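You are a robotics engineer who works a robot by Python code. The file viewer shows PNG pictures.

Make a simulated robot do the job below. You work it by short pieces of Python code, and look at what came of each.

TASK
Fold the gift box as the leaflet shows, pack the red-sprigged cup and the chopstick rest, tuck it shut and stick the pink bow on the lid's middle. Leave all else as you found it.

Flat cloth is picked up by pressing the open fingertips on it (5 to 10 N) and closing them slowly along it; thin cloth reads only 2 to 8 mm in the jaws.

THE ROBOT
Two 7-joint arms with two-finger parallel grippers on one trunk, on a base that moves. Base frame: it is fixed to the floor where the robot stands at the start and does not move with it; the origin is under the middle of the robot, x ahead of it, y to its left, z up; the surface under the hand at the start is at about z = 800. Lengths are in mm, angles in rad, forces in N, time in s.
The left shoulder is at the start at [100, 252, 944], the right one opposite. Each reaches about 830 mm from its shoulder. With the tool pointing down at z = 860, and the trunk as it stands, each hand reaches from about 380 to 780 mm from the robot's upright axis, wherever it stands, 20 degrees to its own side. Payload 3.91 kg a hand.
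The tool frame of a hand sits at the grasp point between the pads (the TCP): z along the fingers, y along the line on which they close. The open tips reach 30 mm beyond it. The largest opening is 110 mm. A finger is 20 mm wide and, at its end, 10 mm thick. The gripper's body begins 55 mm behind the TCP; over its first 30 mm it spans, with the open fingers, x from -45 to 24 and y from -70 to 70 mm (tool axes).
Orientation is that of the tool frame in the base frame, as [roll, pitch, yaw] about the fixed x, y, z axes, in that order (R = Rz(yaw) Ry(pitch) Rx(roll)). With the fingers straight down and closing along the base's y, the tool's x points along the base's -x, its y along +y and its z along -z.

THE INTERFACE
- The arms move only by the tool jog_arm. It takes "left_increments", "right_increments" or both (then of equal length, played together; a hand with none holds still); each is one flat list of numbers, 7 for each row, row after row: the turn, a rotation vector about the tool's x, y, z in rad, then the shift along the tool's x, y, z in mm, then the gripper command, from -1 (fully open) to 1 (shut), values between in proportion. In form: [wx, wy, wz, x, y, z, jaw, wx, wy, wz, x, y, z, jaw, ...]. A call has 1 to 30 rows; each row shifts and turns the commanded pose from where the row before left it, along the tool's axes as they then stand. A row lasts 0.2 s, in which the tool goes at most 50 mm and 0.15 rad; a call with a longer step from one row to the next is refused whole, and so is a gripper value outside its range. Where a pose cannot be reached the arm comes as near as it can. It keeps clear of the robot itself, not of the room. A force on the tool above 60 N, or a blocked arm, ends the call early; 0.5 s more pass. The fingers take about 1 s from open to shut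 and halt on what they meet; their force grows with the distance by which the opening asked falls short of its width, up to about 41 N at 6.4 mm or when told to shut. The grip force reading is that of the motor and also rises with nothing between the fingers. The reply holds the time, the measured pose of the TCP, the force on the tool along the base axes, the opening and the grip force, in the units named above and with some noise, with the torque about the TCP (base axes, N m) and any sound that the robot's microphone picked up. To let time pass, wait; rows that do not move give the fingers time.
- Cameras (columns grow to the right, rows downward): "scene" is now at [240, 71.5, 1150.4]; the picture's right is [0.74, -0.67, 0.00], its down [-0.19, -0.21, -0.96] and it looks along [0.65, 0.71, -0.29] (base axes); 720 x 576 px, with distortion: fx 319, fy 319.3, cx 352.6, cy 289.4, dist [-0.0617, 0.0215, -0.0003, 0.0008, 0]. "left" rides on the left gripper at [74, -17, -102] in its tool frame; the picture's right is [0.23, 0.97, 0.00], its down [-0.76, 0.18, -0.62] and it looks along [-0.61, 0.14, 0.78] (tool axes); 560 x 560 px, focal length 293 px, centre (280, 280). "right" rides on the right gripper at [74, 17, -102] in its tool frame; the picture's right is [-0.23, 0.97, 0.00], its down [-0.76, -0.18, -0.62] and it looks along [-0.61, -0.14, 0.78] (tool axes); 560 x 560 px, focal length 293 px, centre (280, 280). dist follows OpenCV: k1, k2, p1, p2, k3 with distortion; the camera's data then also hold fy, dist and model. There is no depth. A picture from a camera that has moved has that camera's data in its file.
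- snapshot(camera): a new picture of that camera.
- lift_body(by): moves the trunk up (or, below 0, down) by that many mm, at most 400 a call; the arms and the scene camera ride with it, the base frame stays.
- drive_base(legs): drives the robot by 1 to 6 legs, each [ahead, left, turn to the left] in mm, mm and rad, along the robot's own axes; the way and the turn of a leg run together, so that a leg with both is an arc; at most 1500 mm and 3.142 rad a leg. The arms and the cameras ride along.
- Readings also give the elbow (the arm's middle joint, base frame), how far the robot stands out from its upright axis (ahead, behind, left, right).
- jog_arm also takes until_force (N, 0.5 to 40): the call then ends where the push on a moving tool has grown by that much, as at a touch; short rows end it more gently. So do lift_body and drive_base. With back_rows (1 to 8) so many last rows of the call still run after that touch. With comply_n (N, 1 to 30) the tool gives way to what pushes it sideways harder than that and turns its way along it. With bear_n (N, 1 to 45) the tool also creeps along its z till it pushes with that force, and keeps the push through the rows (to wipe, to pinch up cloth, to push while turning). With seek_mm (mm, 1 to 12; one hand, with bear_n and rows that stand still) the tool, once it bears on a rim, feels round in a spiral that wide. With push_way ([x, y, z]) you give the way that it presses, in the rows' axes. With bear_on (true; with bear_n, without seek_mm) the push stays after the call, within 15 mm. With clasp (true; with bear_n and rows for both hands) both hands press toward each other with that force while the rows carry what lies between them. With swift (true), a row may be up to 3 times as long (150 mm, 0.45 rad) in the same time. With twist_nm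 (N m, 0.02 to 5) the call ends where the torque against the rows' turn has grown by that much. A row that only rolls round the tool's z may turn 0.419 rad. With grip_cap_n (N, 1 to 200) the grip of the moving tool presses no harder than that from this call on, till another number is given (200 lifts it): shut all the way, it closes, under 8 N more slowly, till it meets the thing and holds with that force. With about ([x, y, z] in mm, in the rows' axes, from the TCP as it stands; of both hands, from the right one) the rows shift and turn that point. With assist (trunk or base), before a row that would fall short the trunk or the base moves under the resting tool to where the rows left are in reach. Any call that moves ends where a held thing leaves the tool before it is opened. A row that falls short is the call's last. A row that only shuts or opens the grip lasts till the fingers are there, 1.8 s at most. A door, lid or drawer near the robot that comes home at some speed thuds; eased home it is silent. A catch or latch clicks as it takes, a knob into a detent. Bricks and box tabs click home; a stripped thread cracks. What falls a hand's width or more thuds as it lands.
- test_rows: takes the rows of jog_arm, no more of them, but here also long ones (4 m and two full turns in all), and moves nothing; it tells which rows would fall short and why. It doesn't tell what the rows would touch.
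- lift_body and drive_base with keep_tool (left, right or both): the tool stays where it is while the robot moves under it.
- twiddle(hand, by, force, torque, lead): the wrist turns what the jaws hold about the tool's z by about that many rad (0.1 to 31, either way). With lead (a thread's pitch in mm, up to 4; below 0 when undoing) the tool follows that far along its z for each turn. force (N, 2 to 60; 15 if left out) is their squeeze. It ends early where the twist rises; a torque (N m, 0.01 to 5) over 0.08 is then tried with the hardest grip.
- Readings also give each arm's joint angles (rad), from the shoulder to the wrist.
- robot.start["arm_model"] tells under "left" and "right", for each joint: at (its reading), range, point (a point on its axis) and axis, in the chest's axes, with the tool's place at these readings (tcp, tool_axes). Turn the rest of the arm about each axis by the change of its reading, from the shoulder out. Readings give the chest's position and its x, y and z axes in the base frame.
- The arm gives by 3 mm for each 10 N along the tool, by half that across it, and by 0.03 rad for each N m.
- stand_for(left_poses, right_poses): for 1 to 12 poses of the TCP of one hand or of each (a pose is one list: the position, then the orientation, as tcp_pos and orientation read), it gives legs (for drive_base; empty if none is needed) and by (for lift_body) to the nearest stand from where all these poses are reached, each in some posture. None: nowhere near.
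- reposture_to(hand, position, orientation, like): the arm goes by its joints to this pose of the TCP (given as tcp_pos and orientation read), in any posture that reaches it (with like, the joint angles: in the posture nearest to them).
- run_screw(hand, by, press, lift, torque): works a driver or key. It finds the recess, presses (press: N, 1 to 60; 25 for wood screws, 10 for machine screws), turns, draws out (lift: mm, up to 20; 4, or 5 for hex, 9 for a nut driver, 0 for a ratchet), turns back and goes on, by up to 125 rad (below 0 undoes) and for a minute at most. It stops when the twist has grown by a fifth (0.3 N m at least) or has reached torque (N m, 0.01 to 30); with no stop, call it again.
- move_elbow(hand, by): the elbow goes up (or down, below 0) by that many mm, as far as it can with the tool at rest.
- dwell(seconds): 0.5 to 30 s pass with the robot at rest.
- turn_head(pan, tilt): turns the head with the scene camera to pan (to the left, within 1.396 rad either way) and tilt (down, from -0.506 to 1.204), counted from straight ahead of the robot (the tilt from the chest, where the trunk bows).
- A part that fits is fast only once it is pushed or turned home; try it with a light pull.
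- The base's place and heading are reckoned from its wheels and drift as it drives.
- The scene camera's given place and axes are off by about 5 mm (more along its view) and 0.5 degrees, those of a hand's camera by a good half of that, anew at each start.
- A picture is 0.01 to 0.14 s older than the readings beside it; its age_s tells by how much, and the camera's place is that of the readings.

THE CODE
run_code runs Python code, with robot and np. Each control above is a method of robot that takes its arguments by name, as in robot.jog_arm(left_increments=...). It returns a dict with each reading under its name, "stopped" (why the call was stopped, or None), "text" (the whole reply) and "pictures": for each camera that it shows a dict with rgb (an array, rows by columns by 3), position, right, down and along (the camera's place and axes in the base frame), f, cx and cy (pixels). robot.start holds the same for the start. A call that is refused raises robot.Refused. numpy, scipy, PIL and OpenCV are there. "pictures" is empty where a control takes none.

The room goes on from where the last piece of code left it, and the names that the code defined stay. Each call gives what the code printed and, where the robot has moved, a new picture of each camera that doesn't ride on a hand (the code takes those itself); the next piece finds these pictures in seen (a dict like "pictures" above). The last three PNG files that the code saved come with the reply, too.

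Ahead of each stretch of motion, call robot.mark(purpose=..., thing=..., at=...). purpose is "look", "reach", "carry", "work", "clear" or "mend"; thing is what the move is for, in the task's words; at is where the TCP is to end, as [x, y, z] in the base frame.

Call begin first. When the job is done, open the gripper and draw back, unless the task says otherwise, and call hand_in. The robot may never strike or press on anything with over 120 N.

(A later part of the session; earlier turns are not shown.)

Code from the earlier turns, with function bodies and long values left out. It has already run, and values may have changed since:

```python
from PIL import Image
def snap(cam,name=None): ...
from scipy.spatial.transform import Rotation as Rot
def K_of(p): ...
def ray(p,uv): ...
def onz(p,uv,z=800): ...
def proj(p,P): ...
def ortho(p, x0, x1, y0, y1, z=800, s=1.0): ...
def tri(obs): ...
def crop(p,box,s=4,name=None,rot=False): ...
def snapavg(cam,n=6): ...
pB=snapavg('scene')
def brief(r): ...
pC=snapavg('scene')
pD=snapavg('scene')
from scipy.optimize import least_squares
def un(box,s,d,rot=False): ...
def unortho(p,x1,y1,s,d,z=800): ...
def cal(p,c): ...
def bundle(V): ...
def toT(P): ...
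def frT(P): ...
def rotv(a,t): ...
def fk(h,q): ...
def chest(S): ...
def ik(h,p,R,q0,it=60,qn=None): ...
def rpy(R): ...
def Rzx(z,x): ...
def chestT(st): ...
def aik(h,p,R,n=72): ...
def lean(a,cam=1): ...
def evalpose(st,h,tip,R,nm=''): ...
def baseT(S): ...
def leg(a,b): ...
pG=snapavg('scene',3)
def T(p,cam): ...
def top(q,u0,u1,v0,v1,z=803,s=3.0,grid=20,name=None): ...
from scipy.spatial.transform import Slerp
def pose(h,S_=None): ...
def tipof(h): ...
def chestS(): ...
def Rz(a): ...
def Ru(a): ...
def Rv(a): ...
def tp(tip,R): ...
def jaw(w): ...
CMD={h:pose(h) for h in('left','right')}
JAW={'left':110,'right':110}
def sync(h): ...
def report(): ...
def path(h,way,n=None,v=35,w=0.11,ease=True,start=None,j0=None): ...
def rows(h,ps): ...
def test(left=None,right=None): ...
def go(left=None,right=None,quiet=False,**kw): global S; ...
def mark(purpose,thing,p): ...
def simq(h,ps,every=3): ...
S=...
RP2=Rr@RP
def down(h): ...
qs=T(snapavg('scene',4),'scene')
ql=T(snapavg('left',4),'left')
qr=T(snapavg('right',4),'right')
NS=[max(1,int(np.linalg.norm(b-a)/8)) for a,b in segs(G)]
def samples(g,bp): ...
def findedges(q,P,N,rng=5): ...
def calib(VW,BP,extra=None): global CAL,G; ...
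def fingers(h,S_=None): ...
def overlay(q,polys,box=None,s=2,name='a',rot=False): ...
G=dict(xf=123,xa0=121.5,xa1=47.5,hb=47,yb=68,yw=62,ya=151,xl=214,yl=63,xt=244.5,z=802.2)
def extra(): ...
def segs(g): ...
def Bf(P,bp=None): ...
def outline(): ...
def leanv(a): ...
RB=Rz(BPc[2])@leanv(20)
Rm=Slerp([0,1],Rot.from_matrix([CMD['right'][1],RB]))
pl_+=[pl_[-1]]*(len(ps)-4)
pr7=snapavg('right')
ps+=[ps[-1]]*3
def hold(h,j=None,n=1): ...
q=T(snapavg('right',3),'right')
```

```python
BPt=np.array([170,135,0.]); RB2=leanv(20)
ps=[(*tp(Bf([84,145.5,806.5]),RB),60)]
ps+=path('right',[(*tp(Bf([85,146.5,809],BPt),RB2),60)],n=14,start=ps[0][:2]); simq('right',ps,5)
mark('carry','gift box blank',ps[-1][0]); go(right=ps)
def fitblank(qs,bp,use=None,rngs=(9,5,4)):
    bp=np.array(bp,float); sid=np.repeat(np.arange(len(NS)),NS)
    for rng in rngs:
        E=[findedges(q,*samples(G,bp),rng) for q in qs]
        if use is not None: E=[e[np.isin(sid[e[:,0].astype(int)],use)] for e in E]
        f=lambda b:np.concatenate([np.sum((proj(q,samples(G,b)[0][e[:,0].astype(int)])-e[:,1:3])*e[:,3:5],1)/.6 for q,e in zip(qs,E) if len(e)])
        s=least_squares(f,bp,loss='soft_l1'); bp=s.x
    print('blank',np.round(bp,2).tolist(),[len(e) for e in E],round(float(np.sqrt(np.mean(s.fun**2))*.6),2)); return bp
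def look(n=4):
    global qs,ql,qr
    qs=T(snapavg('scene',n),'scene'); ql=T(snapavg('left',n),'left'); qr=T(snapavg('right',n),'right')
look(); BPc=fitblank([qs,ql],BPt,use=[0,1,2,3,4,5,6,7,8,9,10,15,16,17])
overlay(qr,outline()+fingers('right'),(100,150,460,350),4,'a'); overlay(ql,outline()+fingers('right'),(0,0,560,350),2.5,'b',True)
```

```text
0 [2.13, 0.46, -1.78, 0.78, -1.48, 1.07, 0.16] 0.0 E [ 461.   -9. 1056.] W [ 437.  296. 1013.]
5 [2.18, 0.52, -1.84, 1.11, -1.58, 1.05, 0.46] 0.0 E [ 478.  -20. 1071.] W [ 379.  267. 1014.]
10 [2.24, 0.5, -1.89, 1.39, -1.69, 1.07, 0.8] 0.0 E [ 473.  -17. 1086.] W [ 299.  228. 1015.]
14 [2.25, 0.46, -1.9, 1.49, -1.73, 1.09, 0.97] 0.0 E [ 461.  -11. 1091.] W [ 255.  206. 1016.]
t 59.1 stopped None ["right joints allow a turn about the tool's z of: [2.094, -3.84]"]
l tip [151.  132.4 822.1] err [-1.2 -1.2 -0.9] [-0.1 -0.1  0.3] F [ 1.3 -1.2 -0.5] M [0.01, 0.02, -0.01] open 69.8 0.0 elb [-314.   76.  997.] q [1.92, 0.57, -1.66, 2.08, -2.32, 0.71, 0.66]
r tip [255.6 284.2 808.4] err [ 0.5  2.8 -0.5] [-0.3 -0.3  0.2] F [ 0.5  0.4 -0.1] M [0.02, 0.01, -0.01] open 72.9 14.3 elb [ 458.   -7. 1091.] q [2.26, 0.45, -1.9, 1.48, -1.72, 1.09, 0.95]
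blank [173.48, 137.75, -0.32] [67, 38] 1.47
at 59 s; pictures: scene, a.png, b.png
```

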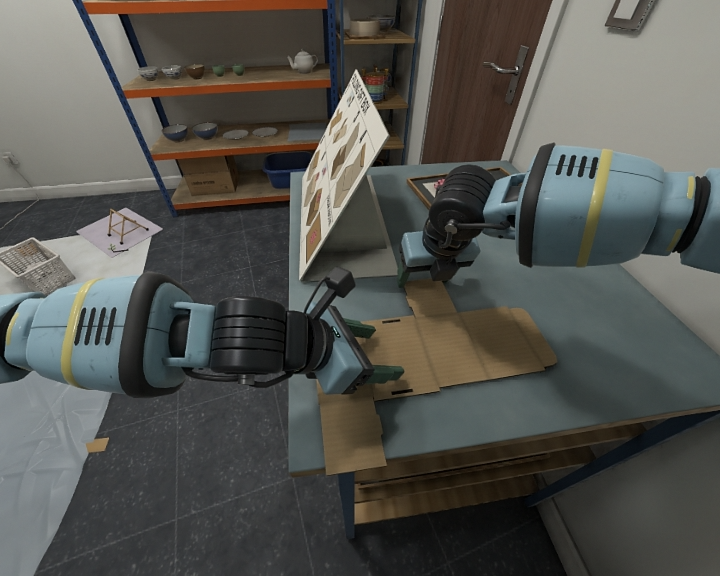

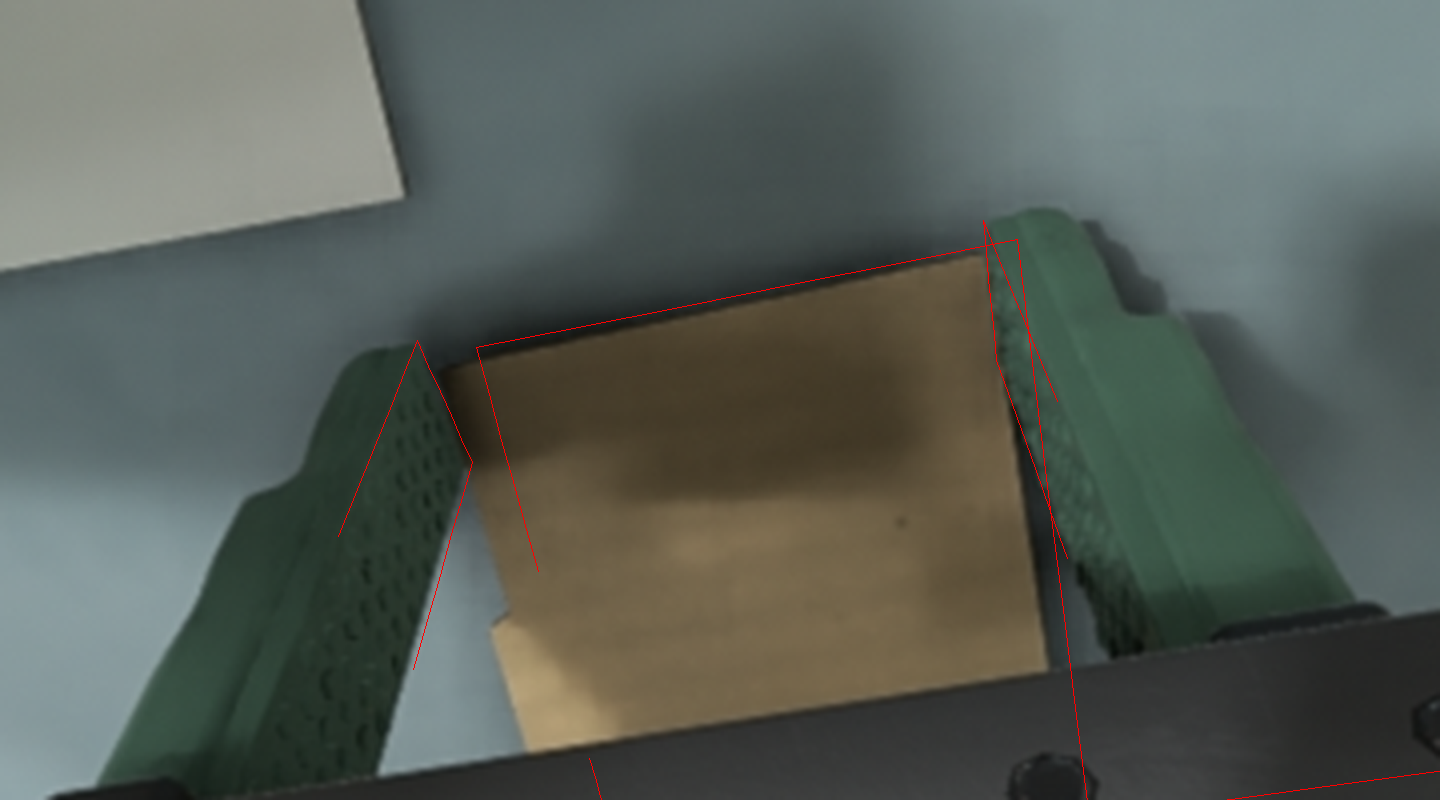

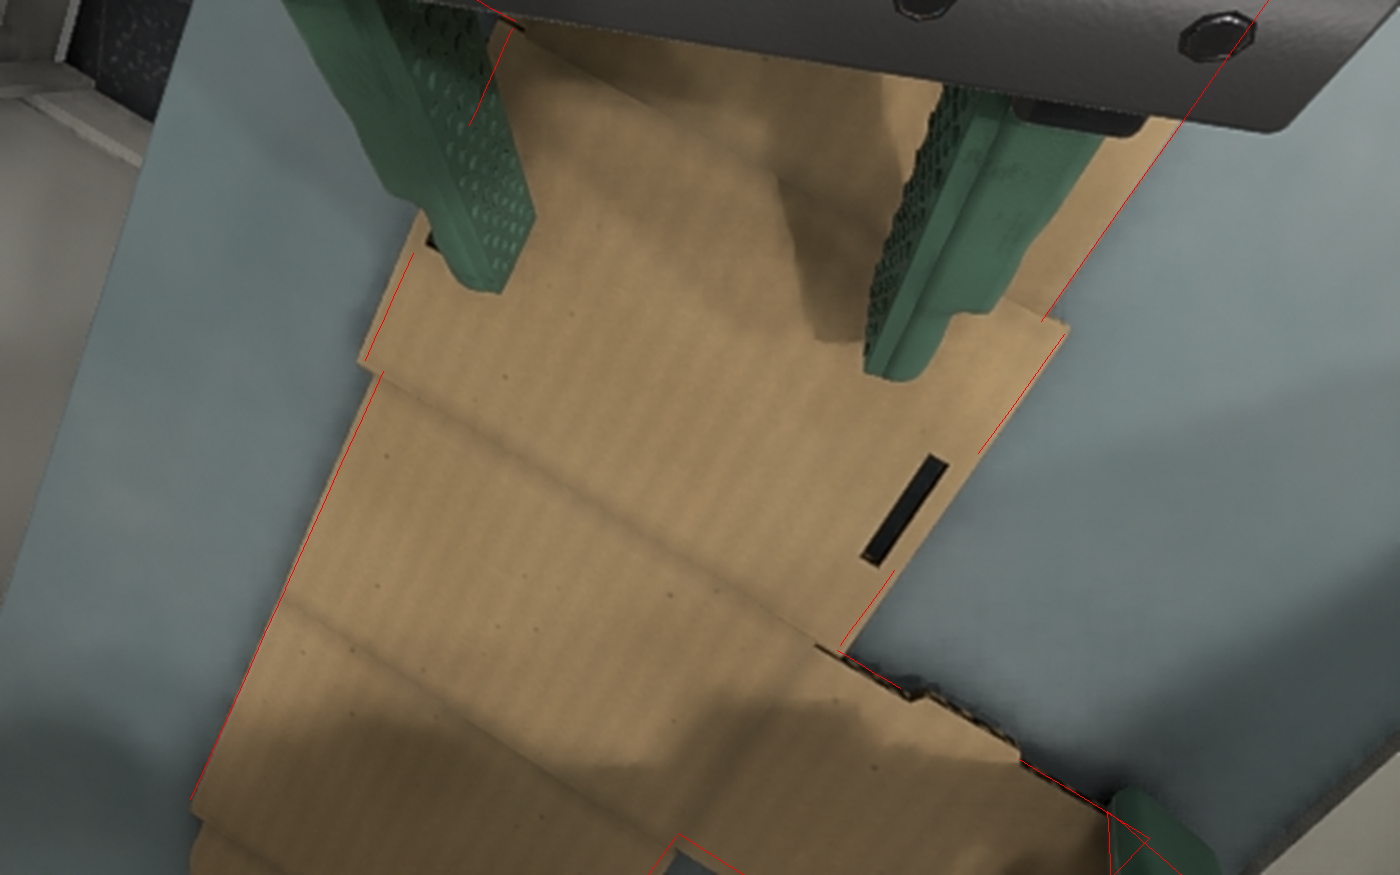

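```python
ps=path('left',[(*tp([155,137,807.5],RP2),70)],n=4); ps+=[ps[-1]]
mark('work','gift box bottom panel',ps[-1][0]); go(left=ps)
t0=CMD['right'][0]+30*CMD['right'][1][:,2]
pv0=t0+[0,-7.5,-2.4]; pvl=RB2.T@(pv0-CMD['right'][0]); HB=np.array([t0[0],t0[1]-87,802.0])
def arcB(a):
    r=np.interp(a,[0,25,110],[79.6,79.4,77]); R=leanv(np.interp(a,[3,50,120],[20,35,38]))
    pv=HB+r*np.array([0,np.cos(np.radians(a)),np.sin(np.radians(a))]); return (pv-R@pvl,R,60)
simq('right',[arcB(a) for a in np.linspace(5,112,12)])
mark('work','gift box far side flap',arcB(110)[0])
go(right=[arcB(a) for a in (6,10,15,21,27,33,39,45)])
look(2); overlay(qr,[],(0,0,560,350),2.5,'a'); overlay(ql,outline(),(0,0,560,350),2.5,'b',True)
```

```text
t 60.4 stopped None ["left joints allow a turn about the tool's z of: [4.538, -3.491]"]
l tip [155.1 137.6 810.6] err [-0.1  0.5  2.8] [ 0.1 -0.6  0.1] F [ 0.7 -0.   7.5] M [0.09, -0.09, 0.0] open 69.8 0.1 elb [-311.   74.  993.] q [1.91, 0.56, -1.68, 2.04, -2.34, 0.68, 0.66]
r tip [256.1 284.1 808. ] err [ 1.   2.8 -0.9] [-0.3 -0.3  0.2] F [ 0.3  1.5 -0.8] M [0.07, -0.02, 0.03] open 72.7 14.0 elb [ 461.  -10. 1090.] q [2.26, 0.45, -1.9, 1.47, -1.72, 1.09, 0.95]
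0 [2.27, 0.46, -1.9, 1.51, -1.74, 1.09, 0.98] 0.0 E [ 463.  -11. 1093.] W [ 255.  204. 1017.]
3 [2.35, 0.55, -1.92, 1.73, -1.92, 1.06, 1.18] 0.0 E [ 488.  -31. 1115.] W [ 255.  157. 1041.]
6 [2.4, 0.64, -1.92, 1.94, -2.06, 1.1, 1.34] 0.0 E [ 510.  -50. 1128.] W [ 255.  108. 1055.]
9 [2.43, 0.7, -1.92, 2.11, -2.11, 1.16, 1.44] 0.0 E [ 525.  -65. 1133.] W [ 255.   66. 1060.]
11 [2.43, 0.73, -1.94, 2.21, -2.17, 1.2, 1.52] 0.0 E [ 533.  -72. 1129.] W [ 255.   38. 1052.]
t 62.6 stopped stopped in row 7 (right hand): the held thing left the tool; the commanded pose is now the measured one ["right joints allow a turn about the tool's z of: [1.92, -4.189]", 'stopped in row 7 (right hand): the held thing left the tool; the commanded pose is now the measured one']
l tip [154.7 137.7 810.8] err [-0.5  0.5  3. ] [ 0.3 -0.7  0.3] F [-0.2  0.5  1.3] M [0.05, -0.01, 0.01] open 69.8 0.0 elb [-313.   77.  991.] q [1.91, 0.56, -1.68, 2.04, -2.34, 0.68, 0.66]
r tip [256.5 266.8 848.5] err [  1.4  11.3 -12.5] [-3.2 -0.3  0.2] F [-0.6  0.6  0.9] M [0.01, -0.01, 0.01] open 61.5 0.1 elb [ 486.  -31. 1116.] q [2.35, 0.55, -1.93, 1.74, -1.92, 1.06, 1.18]
at 63 s; pictures: scene, a.png, b.png
```

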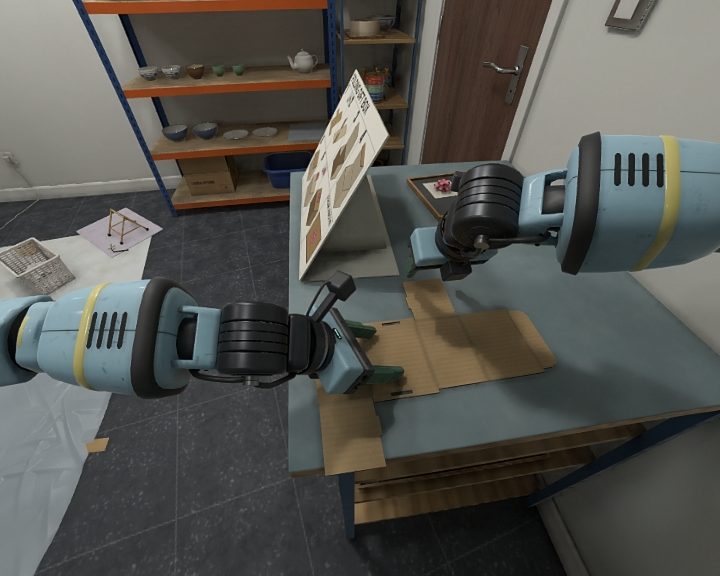

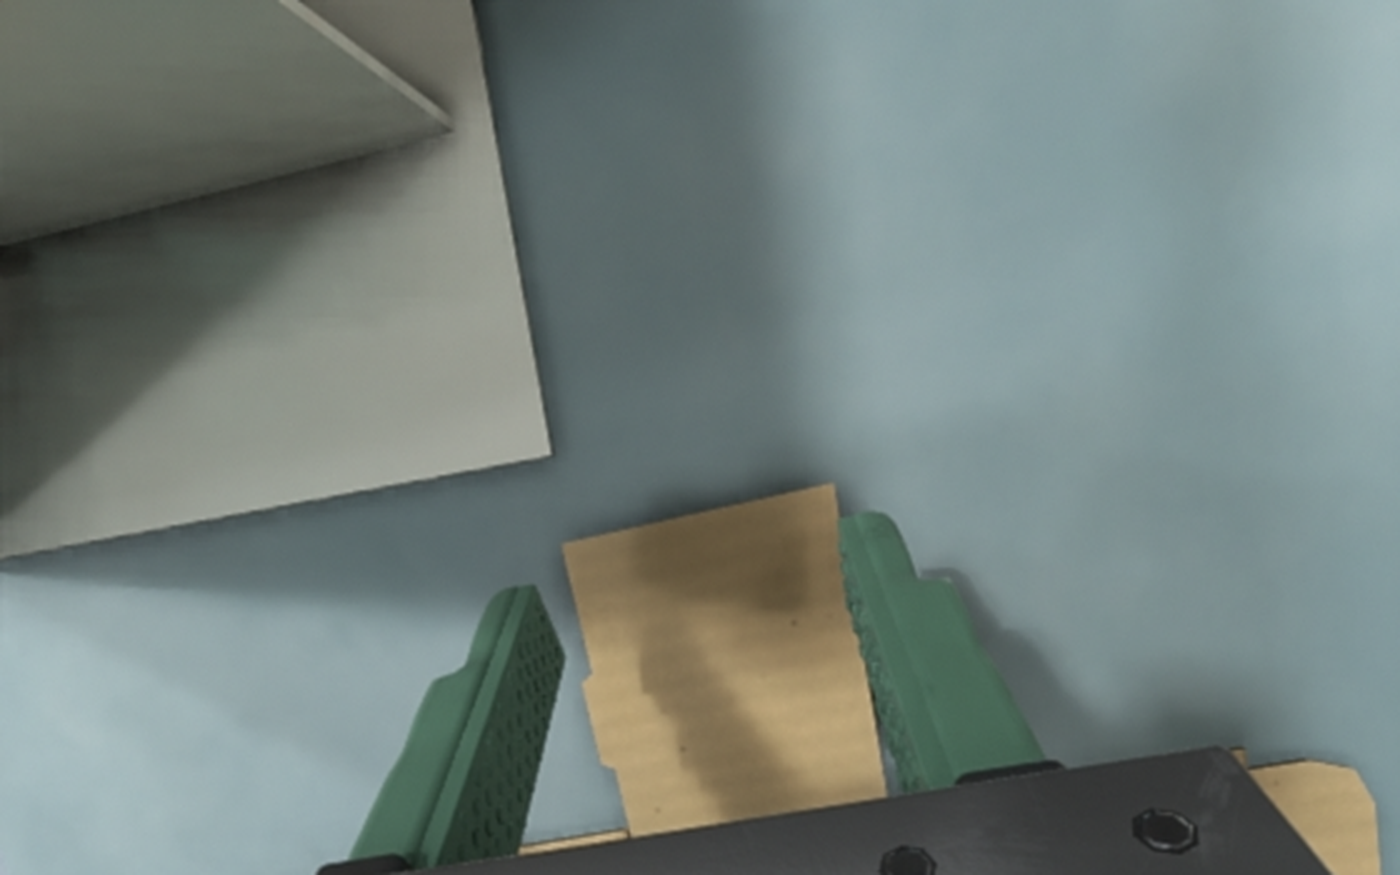

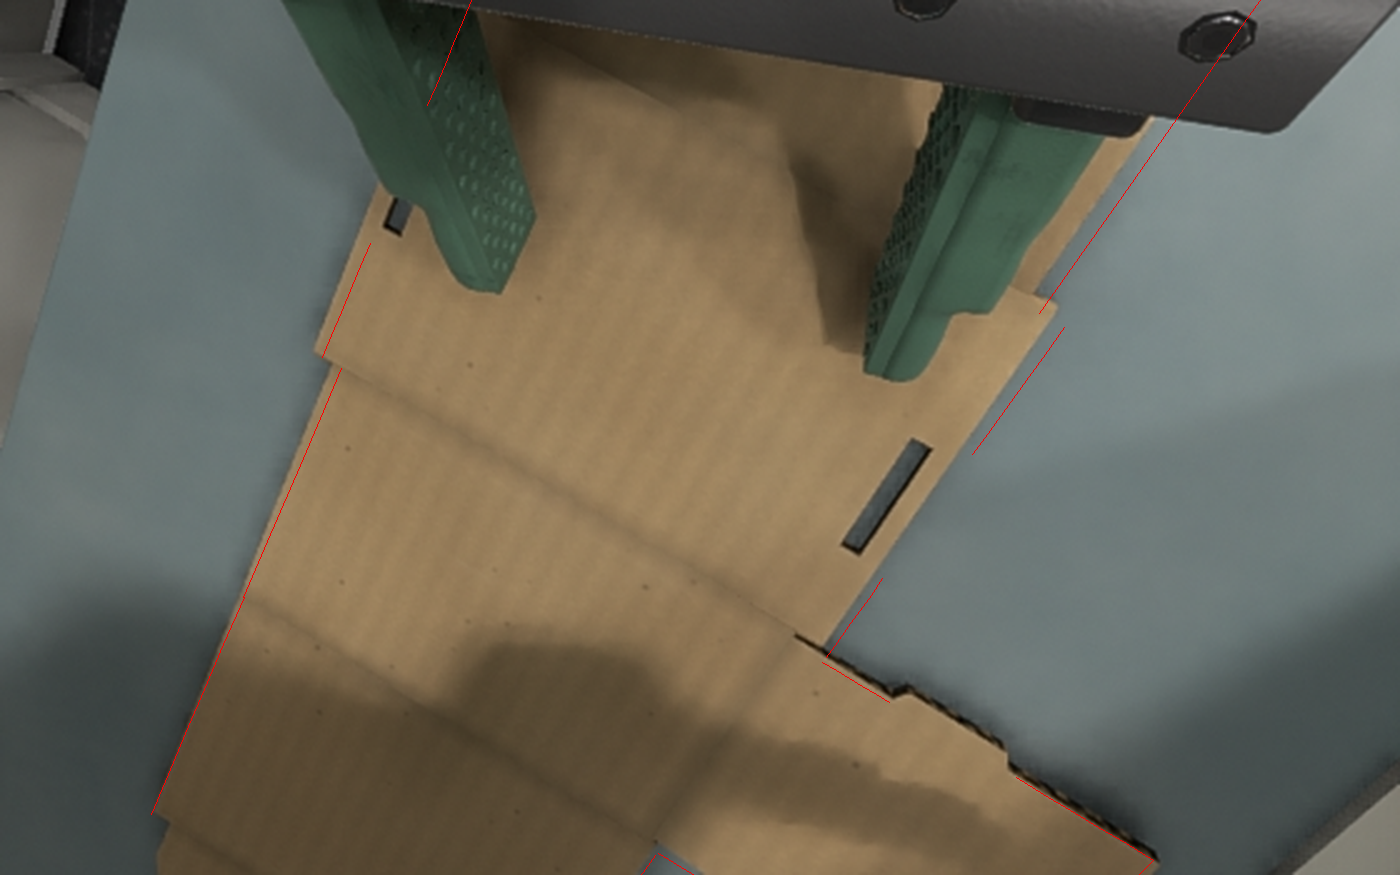

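```python
sync('right'); sync('left'); look()
BPc=fitblank([qs,ql],BPt,use=[0,1,2,3,4,5,6,7,8,9,10,15,16,17]); fitblank([qs],BPt,use=[0,1,2,3,4,5,6,7,8,9,10,15,16,17])
def px(x,y,box=(0,0,560,350),s=2.5,rot=False): return un(box,s,{0:(x,y)},rot)[0]
print(tri([(qr,px(835,483)),(ql,px(1160,862,rot=True))]))
for z in(802.5,806,810,814): print(z,onz(qr,[px(835,483),px(563,544)],z).tolist())
crop(qs,(360,250,570,400),6,'a'); top(ql,110,320,50,300,z=802.5,s=5,grid=10,name='b')
```

```text
blank [170.91, 135.03, 0.31] [68, 35] 0.4
blank [170.71, 134.49, 0.47] [68] 0.13
(array([273.4, 308.5, 766.7]), [28.18160462533593, 28.181604625335968])
802.5 [[292.0305591095625, 286.88212775154636, 802.5], [217.12954645468085, 286.21875989531253, 802.5]]
806 [[291.7111924914666, 286.5058375688984, 806.0], [218.11628115948724, 285.85403732175143, 806.0]]
810 [[291.3462020707855, 286.07579164587224, 810.0], [219.24397796498025, 285.4372115233959, 810.0]]
814 [[290.9812116501045, 285.6457457228461, 814.0], [220.37167477047325, 285.02038572504034, 814.0]]
at 63 s; pictures: a.png, b.png
```

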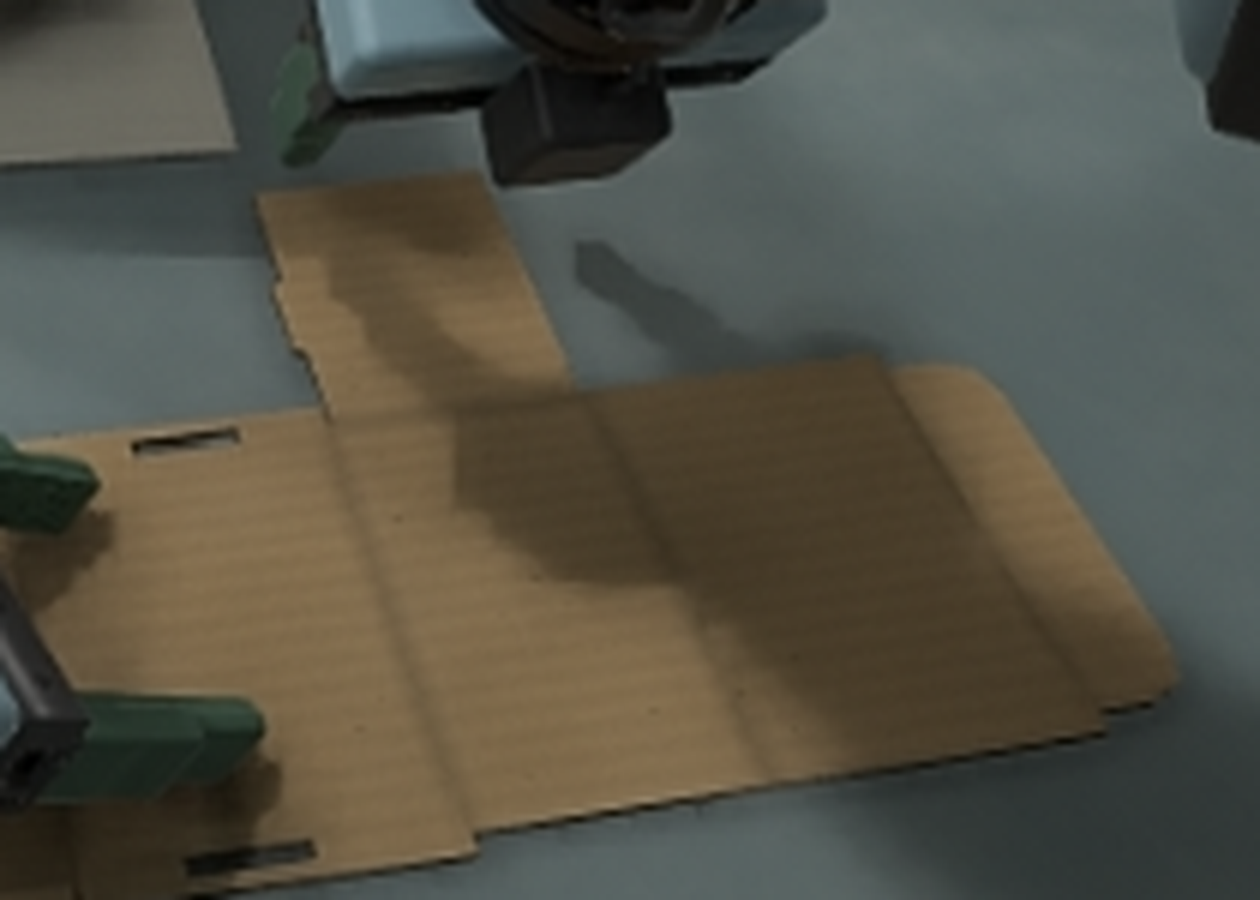

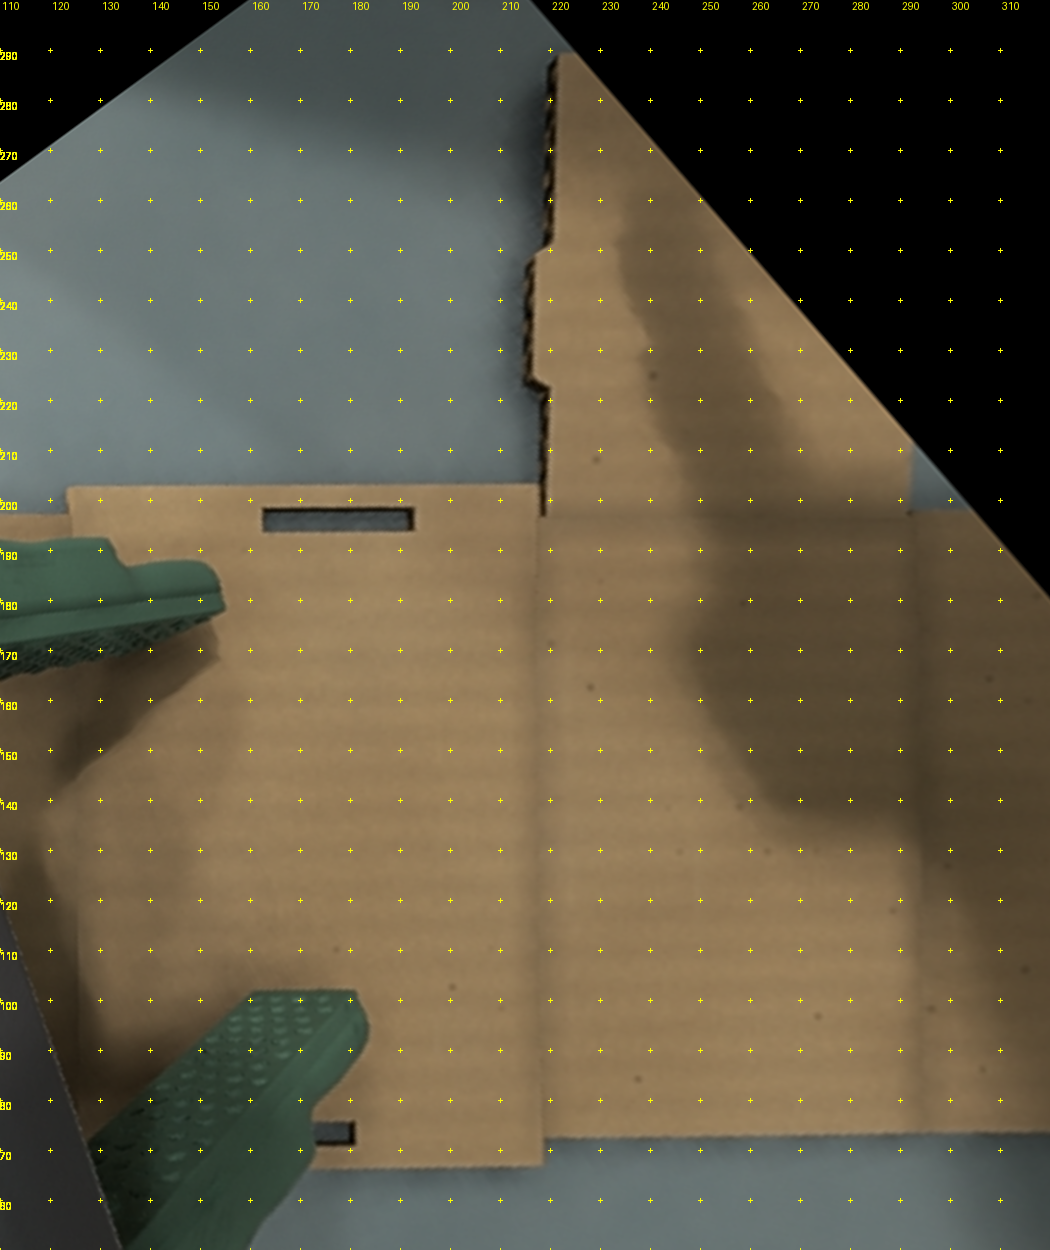

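```python
im=Image.new('RGB',(1400,750))
im.paste(crop(pB,(330,105,610,155),5),(0,0)); im.paste(crop(pG,(320,105,600,155),5),(0,250)); im.paste(crop(pC,(440,145,720,195),5),(0,500)); im.save('a.png')
HB=Bf([85.3,61.7,802.0]); print(HB)
def arcB(a,j=55):
    r=np.interp(a,[0,55,115],[76,76,72]); R=leanv(np.interp(a,[2,48,70,115],[6,52,56,56]))
    pv=HB+r*np.array([0,np.cos(np.radians(a)),np.sin(np.radians(a))])+[-.5,-2,0]; return (pv-R@[0,0,26.3],R,j)
print(arcB(2)[0]+30*arcB(2)[1][:,2])
simq('right',path('right',[arcB(2)])+[arcB(a) for a in np.linspace(2,115,20)]+path('right',[(*tp([195,120,810],lean(50,-1)),70)],start=arcB(115)[:2]))
```

```text
[255.9 197.2 802. ]
[255.4 271.5 801. ]
0 [2.34, 0.52, -1.93, 1.66, -1.82, 1.07, 1.1] 0.0 E [ 480.  -24. 1113.] W [ 256.  174. 1037.]
3 [2.24, 0.36, -1.89, 1.26, -1.46, 1.25, 0.75] 0.0 E [ 432.    5. 1087.] W [ 255.  249. 1020.]
6 [2.31, 0.46, -1.94, 1.52, -1.66, 1.1, 0.96] 0.0 E [ 462.  -12. 1105.] W [ 255.  203. 1026.]
9 [2.37, 0.57, -2.01, 1.83, -2.1, 1.0, 1.36] 0.0 E [ 494.  -35. 1118.] W [ 255.  134. 1018.]
12 [2.33, 0.65, -2.02, 2.06, -2.59, 1.09, 1.68] 0.0 E [ 516.  -50. 1103.] W [255.  73. 992.]
15 [2.33, 0.69, -2.02, 2.16, -2.68, 1.16, 1.73] 0.0 E [ 525.  -58. 1103.] W [255.  46. 994.]
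18 [2.34, 0.72, -2.03, 2.25, -2.7, 1.22, 1.76] 0.0 E [ 532.  -65. 1103.] W [255.  22. 997.]
21 [2.33, 0.74, -2.04, 2.32, -2.73, 1.27, 1.79] 0.0 E [ 537.  -69. 1101.] W [255.  -1. 994.]
24 [2.32, 0.78, -2.07, 2.37, -2.78, 1.22, 1.76] 0.0 E [ 546.  -79. 1096.] W [265. -15. 986.]
27 [2.36, 0.87, -2.14, 2.35, -2.82, 0.9, 1.57] 0.0 E [ 566. -104. 1099.] W [298.  -9. 980.]
30 [2.47, 0.9, -2.29, 2.25, -2.76, 0.42, 1.28] 0.0 E [ 574. -119. 1116.] W [337.  16. 971.]
33 [2.62, 0.75, -2.54, 2.07, -2.71, -0.09, 1.1] 0.0 E [ 542.  -94. 1161.] W [362.  59. 963.]
36 [2.58, 0.63, -2.57, 1.91, -2.86, -0.4, 1.1] 0.041 E [ 516.  -66. 1159.] W [366.  99. 955.]
38 [2.54, 0.57, -2.57, 1.82, -2.86, -0.54, 1.03] 0.081 E [ 499.  -50. 1154.] W [364. 120. 951.]
at 63 s; pictures: a.png
```

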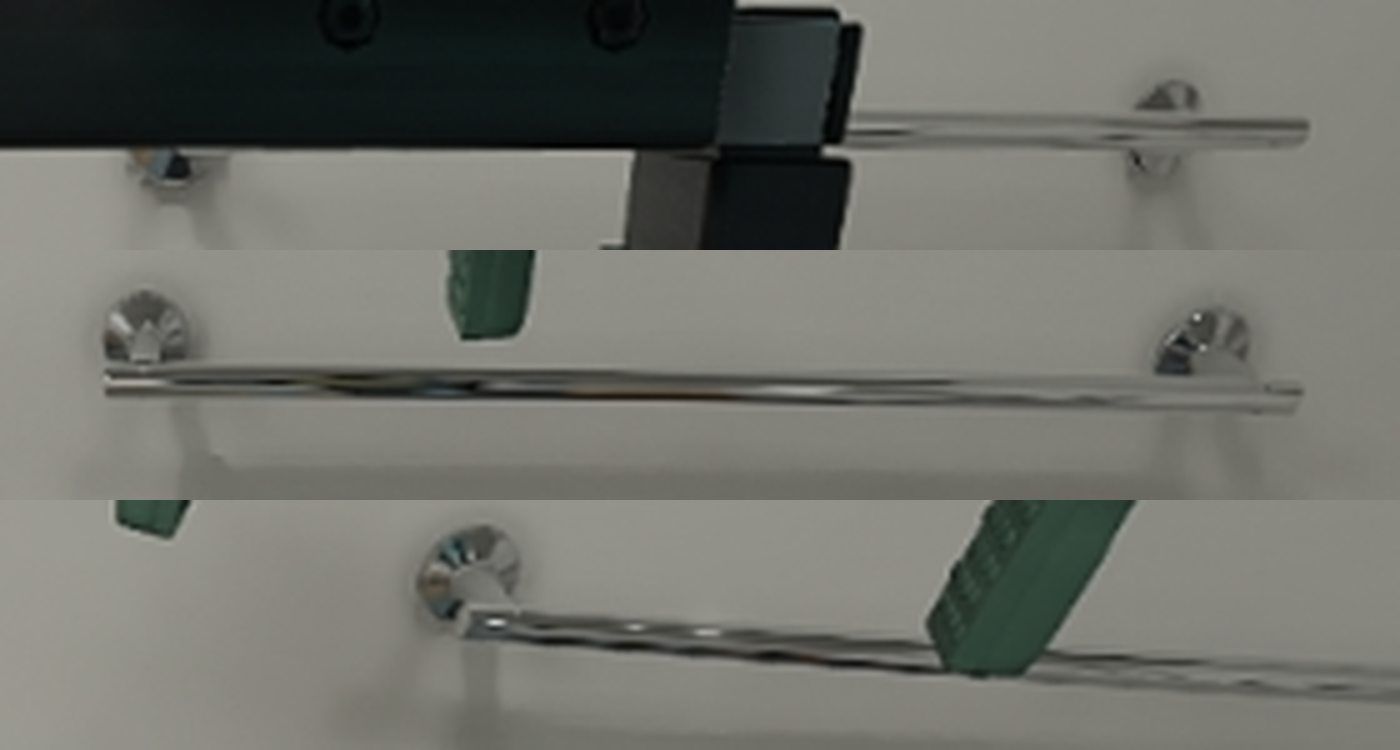

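```python
print(tri([(T(pB,'scene'),(591.1,130.7)),(T(pG,'scene'),(579.9,134.3)),(T(pD,'scene'),(263,142))]))
for z in (1108,1112): print(onz(T(pG,'scene'),[(579.9,134.3),(340.5,130.9)],z),onz(T(pC,'scene'),[(532.1,168.9)],z),onz(T(pB,'scene'),[(591.1,130.7)],z))
def simq(h,ps,every=3,q=None):
    cp,cR=chestS(); q=np.array(S[h+'_joint angles'] if q is None else q)
    for i,(p,R,j) in enumerate(ps):
        q,e=ik(h,cR.T@(p-cp),cR.T@R,q)
        if every and(i%every==0 or i==len(ps)-1): print(i,np.round(q,2).tolist(),round(e,3),'E',(cR@fk(h,q)[2][3]+cp).round(),'W',(p-190*R[:,2]).round())
    return q
def qel(h,z,pr_=None,q0=None):
    cp,cR=chestS(); p,R=pr_ or CMD[h]; q0=np.array(S[h+'_joint angles'] if q0 is None else q0)
    return min(aik(h,cR.T@(p-cp),cR.T@R,120),key=lambda s:abs((cR@s[1]+cp)[2]-z)+20*np.abs(s[0]-q0).sum())[0]
ps=path('right',[arcB(2)])+[arcB(a) for a in np.linspace(2,115,20)]+path('right',[(*tp([235,150,925],Rz(45)@leanv(40)),70),(*tp([195,120,810],lean(50,-1)),70)],start=arcB(115)[:2])
q_=simq('right',ps,q=qel('right',1000))
```

```text
(array([ 630.6, -562.6, 1102.1]), [1.8811442854977238, 2.726639684867929, 4.442469419055418])
[[ 615.5 -555.2 1108. ]
 [ 615.    47.2 1108. ]] [[ 616.3   58.3 1108. ]] [[ 482.2 -377.  1108. ]]
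[[ 603.9 -547.3 1112. ]
 [ 603.4   46.7 1112. ]] [[ 605.6   62.5 1112. ]] [[ 351.2 -211.4 1112. ]]
0 [1.27, -0.38, 0.05, 1.66, -0.34, -1.9, 2.95] 0.0 E [209. -63. 845.] W [ 256.  174. 1037.]
3 [1.44, -0.36, 0.14, 1.26, -0.38, -2.01, 2.99] 0.0 E [222. -27. 885.] W [ 255.  249. 1020.]
6 [1.32, -0.38, 0.1, 1.52, -0.37, -1.93, 2.95] 0.0 E [210. -52. 857.] W [ 255.  203. 1026.]
9 [1.13, -0.4, 0.03, 1.83, -0.32, -1.75, 2.92] 0.0 E [197. -95. 819.] W [ 255.  134. 1018.]
12 [0.93, -0.4, -0.04, 2.05, -0.25, -1.51, 2.9] 0.0 E [ 189. -147.  786.] W [255.  73. 992.]
15 [0.86, -0.4, -0.06, 2.16, -0.24, -1.5, 2.88] 0.0 E [ 185. -164.  779.] W [255.  46. 994.]
18 [0.81, -0.4, -0.09, 2.25, -0.24, -1.53, 2.87] 0.0 E [ 182. -178.  774.] W [255.  22. 997.]
21 [0.75, -0.4, -0.11, 2.32, -0.25, -1.55, 2.87] 0.0 E [ 179. -196.  768.] W [255.  -1. 994.]
24 [0.75, -0.38, -0.09, 2.37, -0.18, -1.63, 2.81] 0.0 E [ 185. -198.  765.] W [265. -12. 998.]
27 [0.93, -0.33, 0.01, 2.34, 0.04, -1.93, 2.67] 0.0 E [ 211. -146.  779.] W [ 297.    3. 1035.]
30 [1.17, 0.16, -0.15, 2.2, 0.77, -2.01, 3.0] 0.016 E [377. -98. 808.] W [ 330.   40. 1083.]
33 [1.1, 0.23, -0.14, 2.07, 1.07, -1.91, 2.7] 0.0 E [ 395. -120.  798.] W [ 355.   72. 1036.]
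36 [1.04, 0.23, -0.16, 1.92, 1.22, -1.87, 2.36] 0.0 E [ 394. -136.  787.] W [364. 103. 980.]
38 [1.03, 0.23, -0.18, 1.82, 1.28, -1.87, 2.18] 0.0 E [ 393. -139.  786.] W [364. 120. 951.]
at 63 s; pictures: none, as the robot has not moved
```

```python
_aik=aik
def aik(h,p,R,n=72):
    m=np.array([1,1,-1,1,-1,1,-1]) if h=='right' else 1
    return [(q*m,e) for q,e in _aik(h,p,R,n)]
q_=simq('right',ps,q=qel('right',1000))
```

```text
0 [1.9, 0.54, -1.32, 1.66, -2.12, 1.45, 0.93] 0.0 E [484. -30. 999.] W [ 256.  174. 1037.]
3 [1.91, 0.37, -1.33, 1.26, -1.89, 1.58, 0.71] 0.0 E [435.  -2. 999.] W [ 255.  249. 1020.]
6 [1.9, 0.48, -1.33, 1.52, -2.02, 1.48, 0.86] 0.0 E [468. -20. 997.] W [ 255.  203. 1026.]
9 [1.86, 0.62, -1.35, 1.83, -2.31, 1.36, 1.07] 0.0 E [504. -47. 990.] W [ 255.  134. 1018.]
12 [1.79, 0.71, -1.39, 2.06, -2.68, 1.31, 1.26] 0.0 E [527. -73. 975.] W [255.  73. 992.]
15 [1.77, 0.75, -1.39, 2.16, -2.75, 1.35, 1.3] 0.0 E [536. -82. 974.] W [255.  46. 994.]
18 [1.76, 0.78, -1.39, 2.25, -2.77, 1.4, 1.33] 0.0 E [542. -90. 974.] W [255.  22. 997.]
21 [1.75, 0.8, -1.4, 2.32, -2.79, 1.44, 1.36] 0.0 E [548. -97. 971.] W [255.  -1. 994.]
24 [1.75, 0.85, -1.4, 2.37, -2.75, 1.39, 1.31] 0.0 E [ 558. -108.  977.] W [265. -12. 998.]
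27 [1.87, 0.94, -1.37, 2.34, -2.41, 1.17, 1.01] 0.0 E [ 577. -124. 1010.] W [ 297.    3. 1035.]
30 [2.02, 0.98, -1.37, 2.21, -1.85, 1.03, 0.44] 0.0 E [ 585. -129. 1045.] W [ 330.   40. 1083.]
33 [1.91, 0.98, -1.38, 2.07, -1.51, 0.88, -0.22] 0.0 E [ 585. -133. 1021.] W [ 355.   72. 1036.]
36 [1.77, 0.92, -1.37, 1.92, -1.25, 0.9, -0.77] 0.0 E [ 573. -124.  989.] W [364. 103. 980.]
38 [1.71, 0.87, -1.35, 1.82, -1.14, 0.97, -1.02] 0.0 E [ 562. -116.  971.] W [364. 120. 951.]
at 63 s; pictures: none, as the robot has not moved
```

```python
def arcB(a,j=55):
    r=np.interp(a,[0,55,115],[74,74,70]); R=leanv(np.interp(a,[2,50,70,115],[3,51,56,56]))
    pv=HB+r*np.array([0,np.cos(np.radians(a)),np.sin(np.radians(a))])+[-.5,-2,0]; return (pv-R@[0,0,25.8],R,j)
p_,R_,_=arcB(2); print(p_+30*R_[:,2])
ps=path('right',[(p_+[0,0,22],leanv(8),90),(p_+[0,0,4],R_,88)],n=6)+[(p_+[0,0,-.3],R_,88)]*3
pl_=[(*tp([155,137,806.3],RP2),70)]*len(ps)
mark('mend','gift box far side flap',p_); go(left=pl_,right=ps)
look(2); overlay(qr,outline()+fingers('right'),(100,150,460,350),4,'a')
```

```text
[255.4 269.4 800.4]
t 64.5 stopped None ['left_mean force: [-0.3, -0.11, 6.98]', 'right_mean force: [0.11, -0.37, 1.97]', "left joints allow a turn about the tool's z of: [4.538, -3.491]", "right joints allow a turn about the tool's z of: [2.269, -3.665]"]
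l tip [155.5 137.7 811.2] err [0.3 0.8 4.7] [ 0.1 -0.5 -0.3] F [0.1 0.7 6.7] M [0.1, -0.11, -0.01] open 69.8 0.1 elb [-310.   74.  993.] q [1.92, 0.56, -1.68, 2.04, -2.33, 0.67, 0.65]
r tip [256.  269.1 800.7] err [ 0.7 -0.4  0.7] [0.2 0.1 0.2] F [-1.3 -0.1  1.6] M [-0.03, -0.1, -0.01] open 89.2 0.1 elb [ 424.    8. 1081.] q [2.22, 0.34, -1.86, 1.21, -1.44, 1.31, 0.7]
at 65 s; pictures: scene, a.png
```

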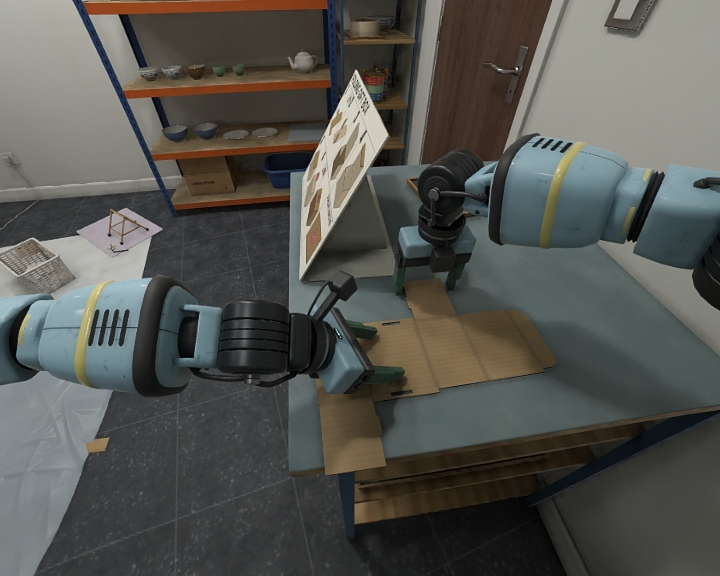

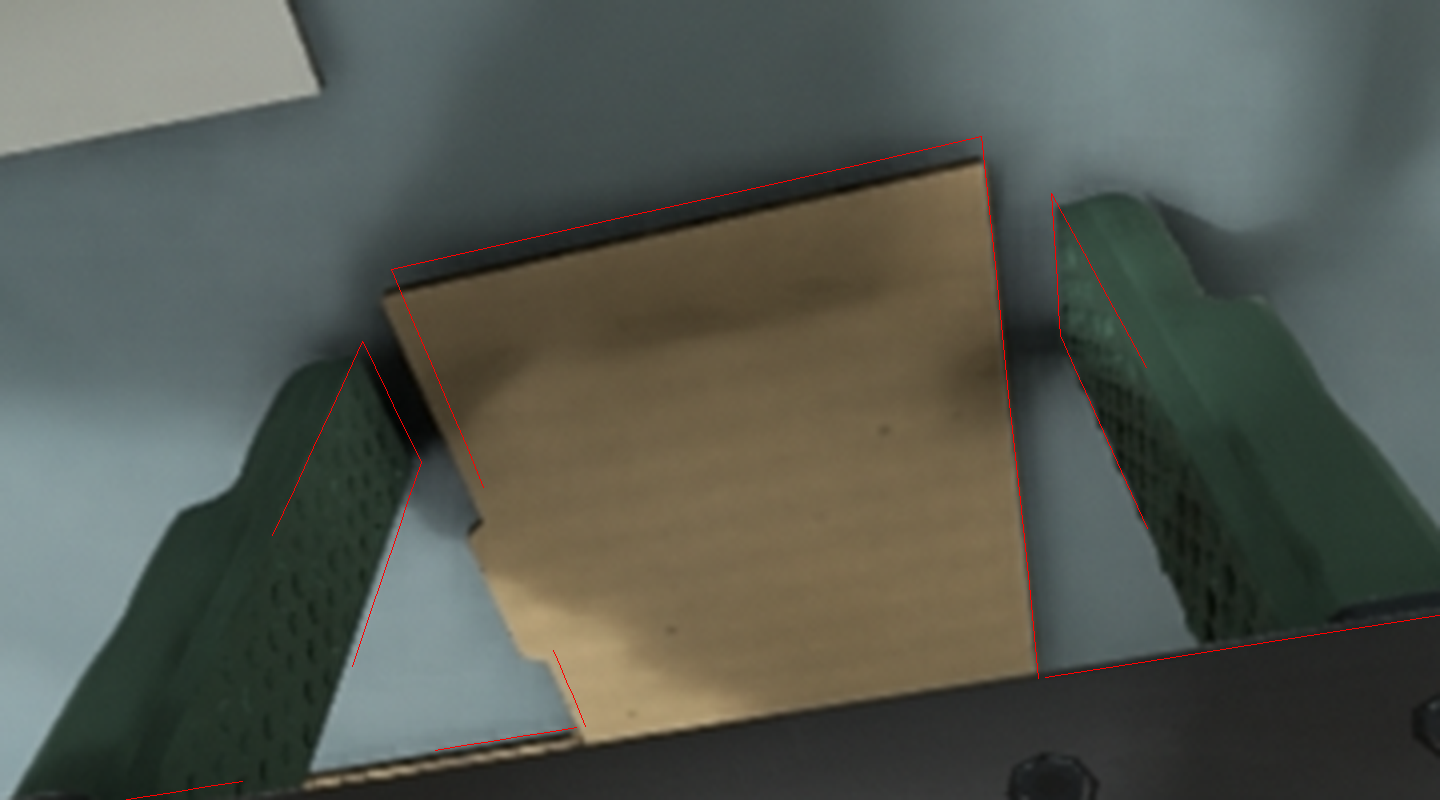

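```python
def arcB(a,j=55):
    r=np.interp(a,[0,55,118],[72,71.3,68]); R=leanv(np.interp(a,[2,50,70,118],[3,51,56,56]))
    pv=HB+r*np.array([0,np.cos(np.radians(a)),np.sin(np.radians(a))])+[-.3,0,0]; return (pv-R@[0,0,26],R,j)
mark('work','gift box far side flap',arcB(115)[0])
go(left=[(*tp([155,137,803.5],RP2),70)]*2,right=hold('right',55,2),grip_cap_n=20)
go(right=[arcB(a) for a in (4,8,13,19,25,31,37,43,49,55)])
look(2); overlay(qr,[],(0,0,560,350),2.5,'a'); overlay(ql,outline(),(0,0,560,350),2.5,'b',True)
```

```text
t 65.4 stopped None ["left joints allow a turn about the tool's z of: [4.538, -3.491]", "right joints allow a turn about the tool's z of: [2.269, -3.665]"]
l tip [155.  136.7 810.4] err [-0.3 -0.2  6.6] [ 0.2 -0.7 -0.4] F [0.5 0.2 9.7] M [0.07, -0.14, 0.03] open 69.8 0.2 elb [-310.   74.  993.] q [1.91, 0.56, -1.68, 2.04, -2.33, 0.66, 0.64]
r tip [256.3 268.5 800.6] err [ 1.  -0.9  0.6] [-0.1 -0.   0.1] F [-0.4  0.   2.3] M [-0.13, 0.04, 0.03] open 72.7 10.8 elb [ 424.    8. 1081.] q [2.22, 0.34, -1.86, 1.21, -1.43, 1.32, 0.7]
t 67.8 stopped None ["right joints allow a turn about the tool's z of: [2.094, -5.236]"]
l tip [155.2 137.1 810.8] err [-0.2  0.3  6.9] [ 0.1 -0.9 -0.5] F [-0.3 -0.2 11.4] M [-0.01, -0.21, 0.0] open 69.8 0.0 elb [-315.   75.  994.] q [1.92, 0.56, -1.68, 2.04, -2.32, 0.66, 0.64]
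r tip [256.3 239.4 858.8] err [ 0.6 -2.   0.7] [ 0.5 -0.1 -0.2] F [ 1.6  2.4 -2.4] M [0.19, -0.24, -0.11] open 72.6 19.7 elb [ 521.  -51. 1095.] q [2.31, 0.67, -2.0, 2.09, -2.61, 1.12, 1.67]
at 68 s; pictures: scene, a.png, b.png
```

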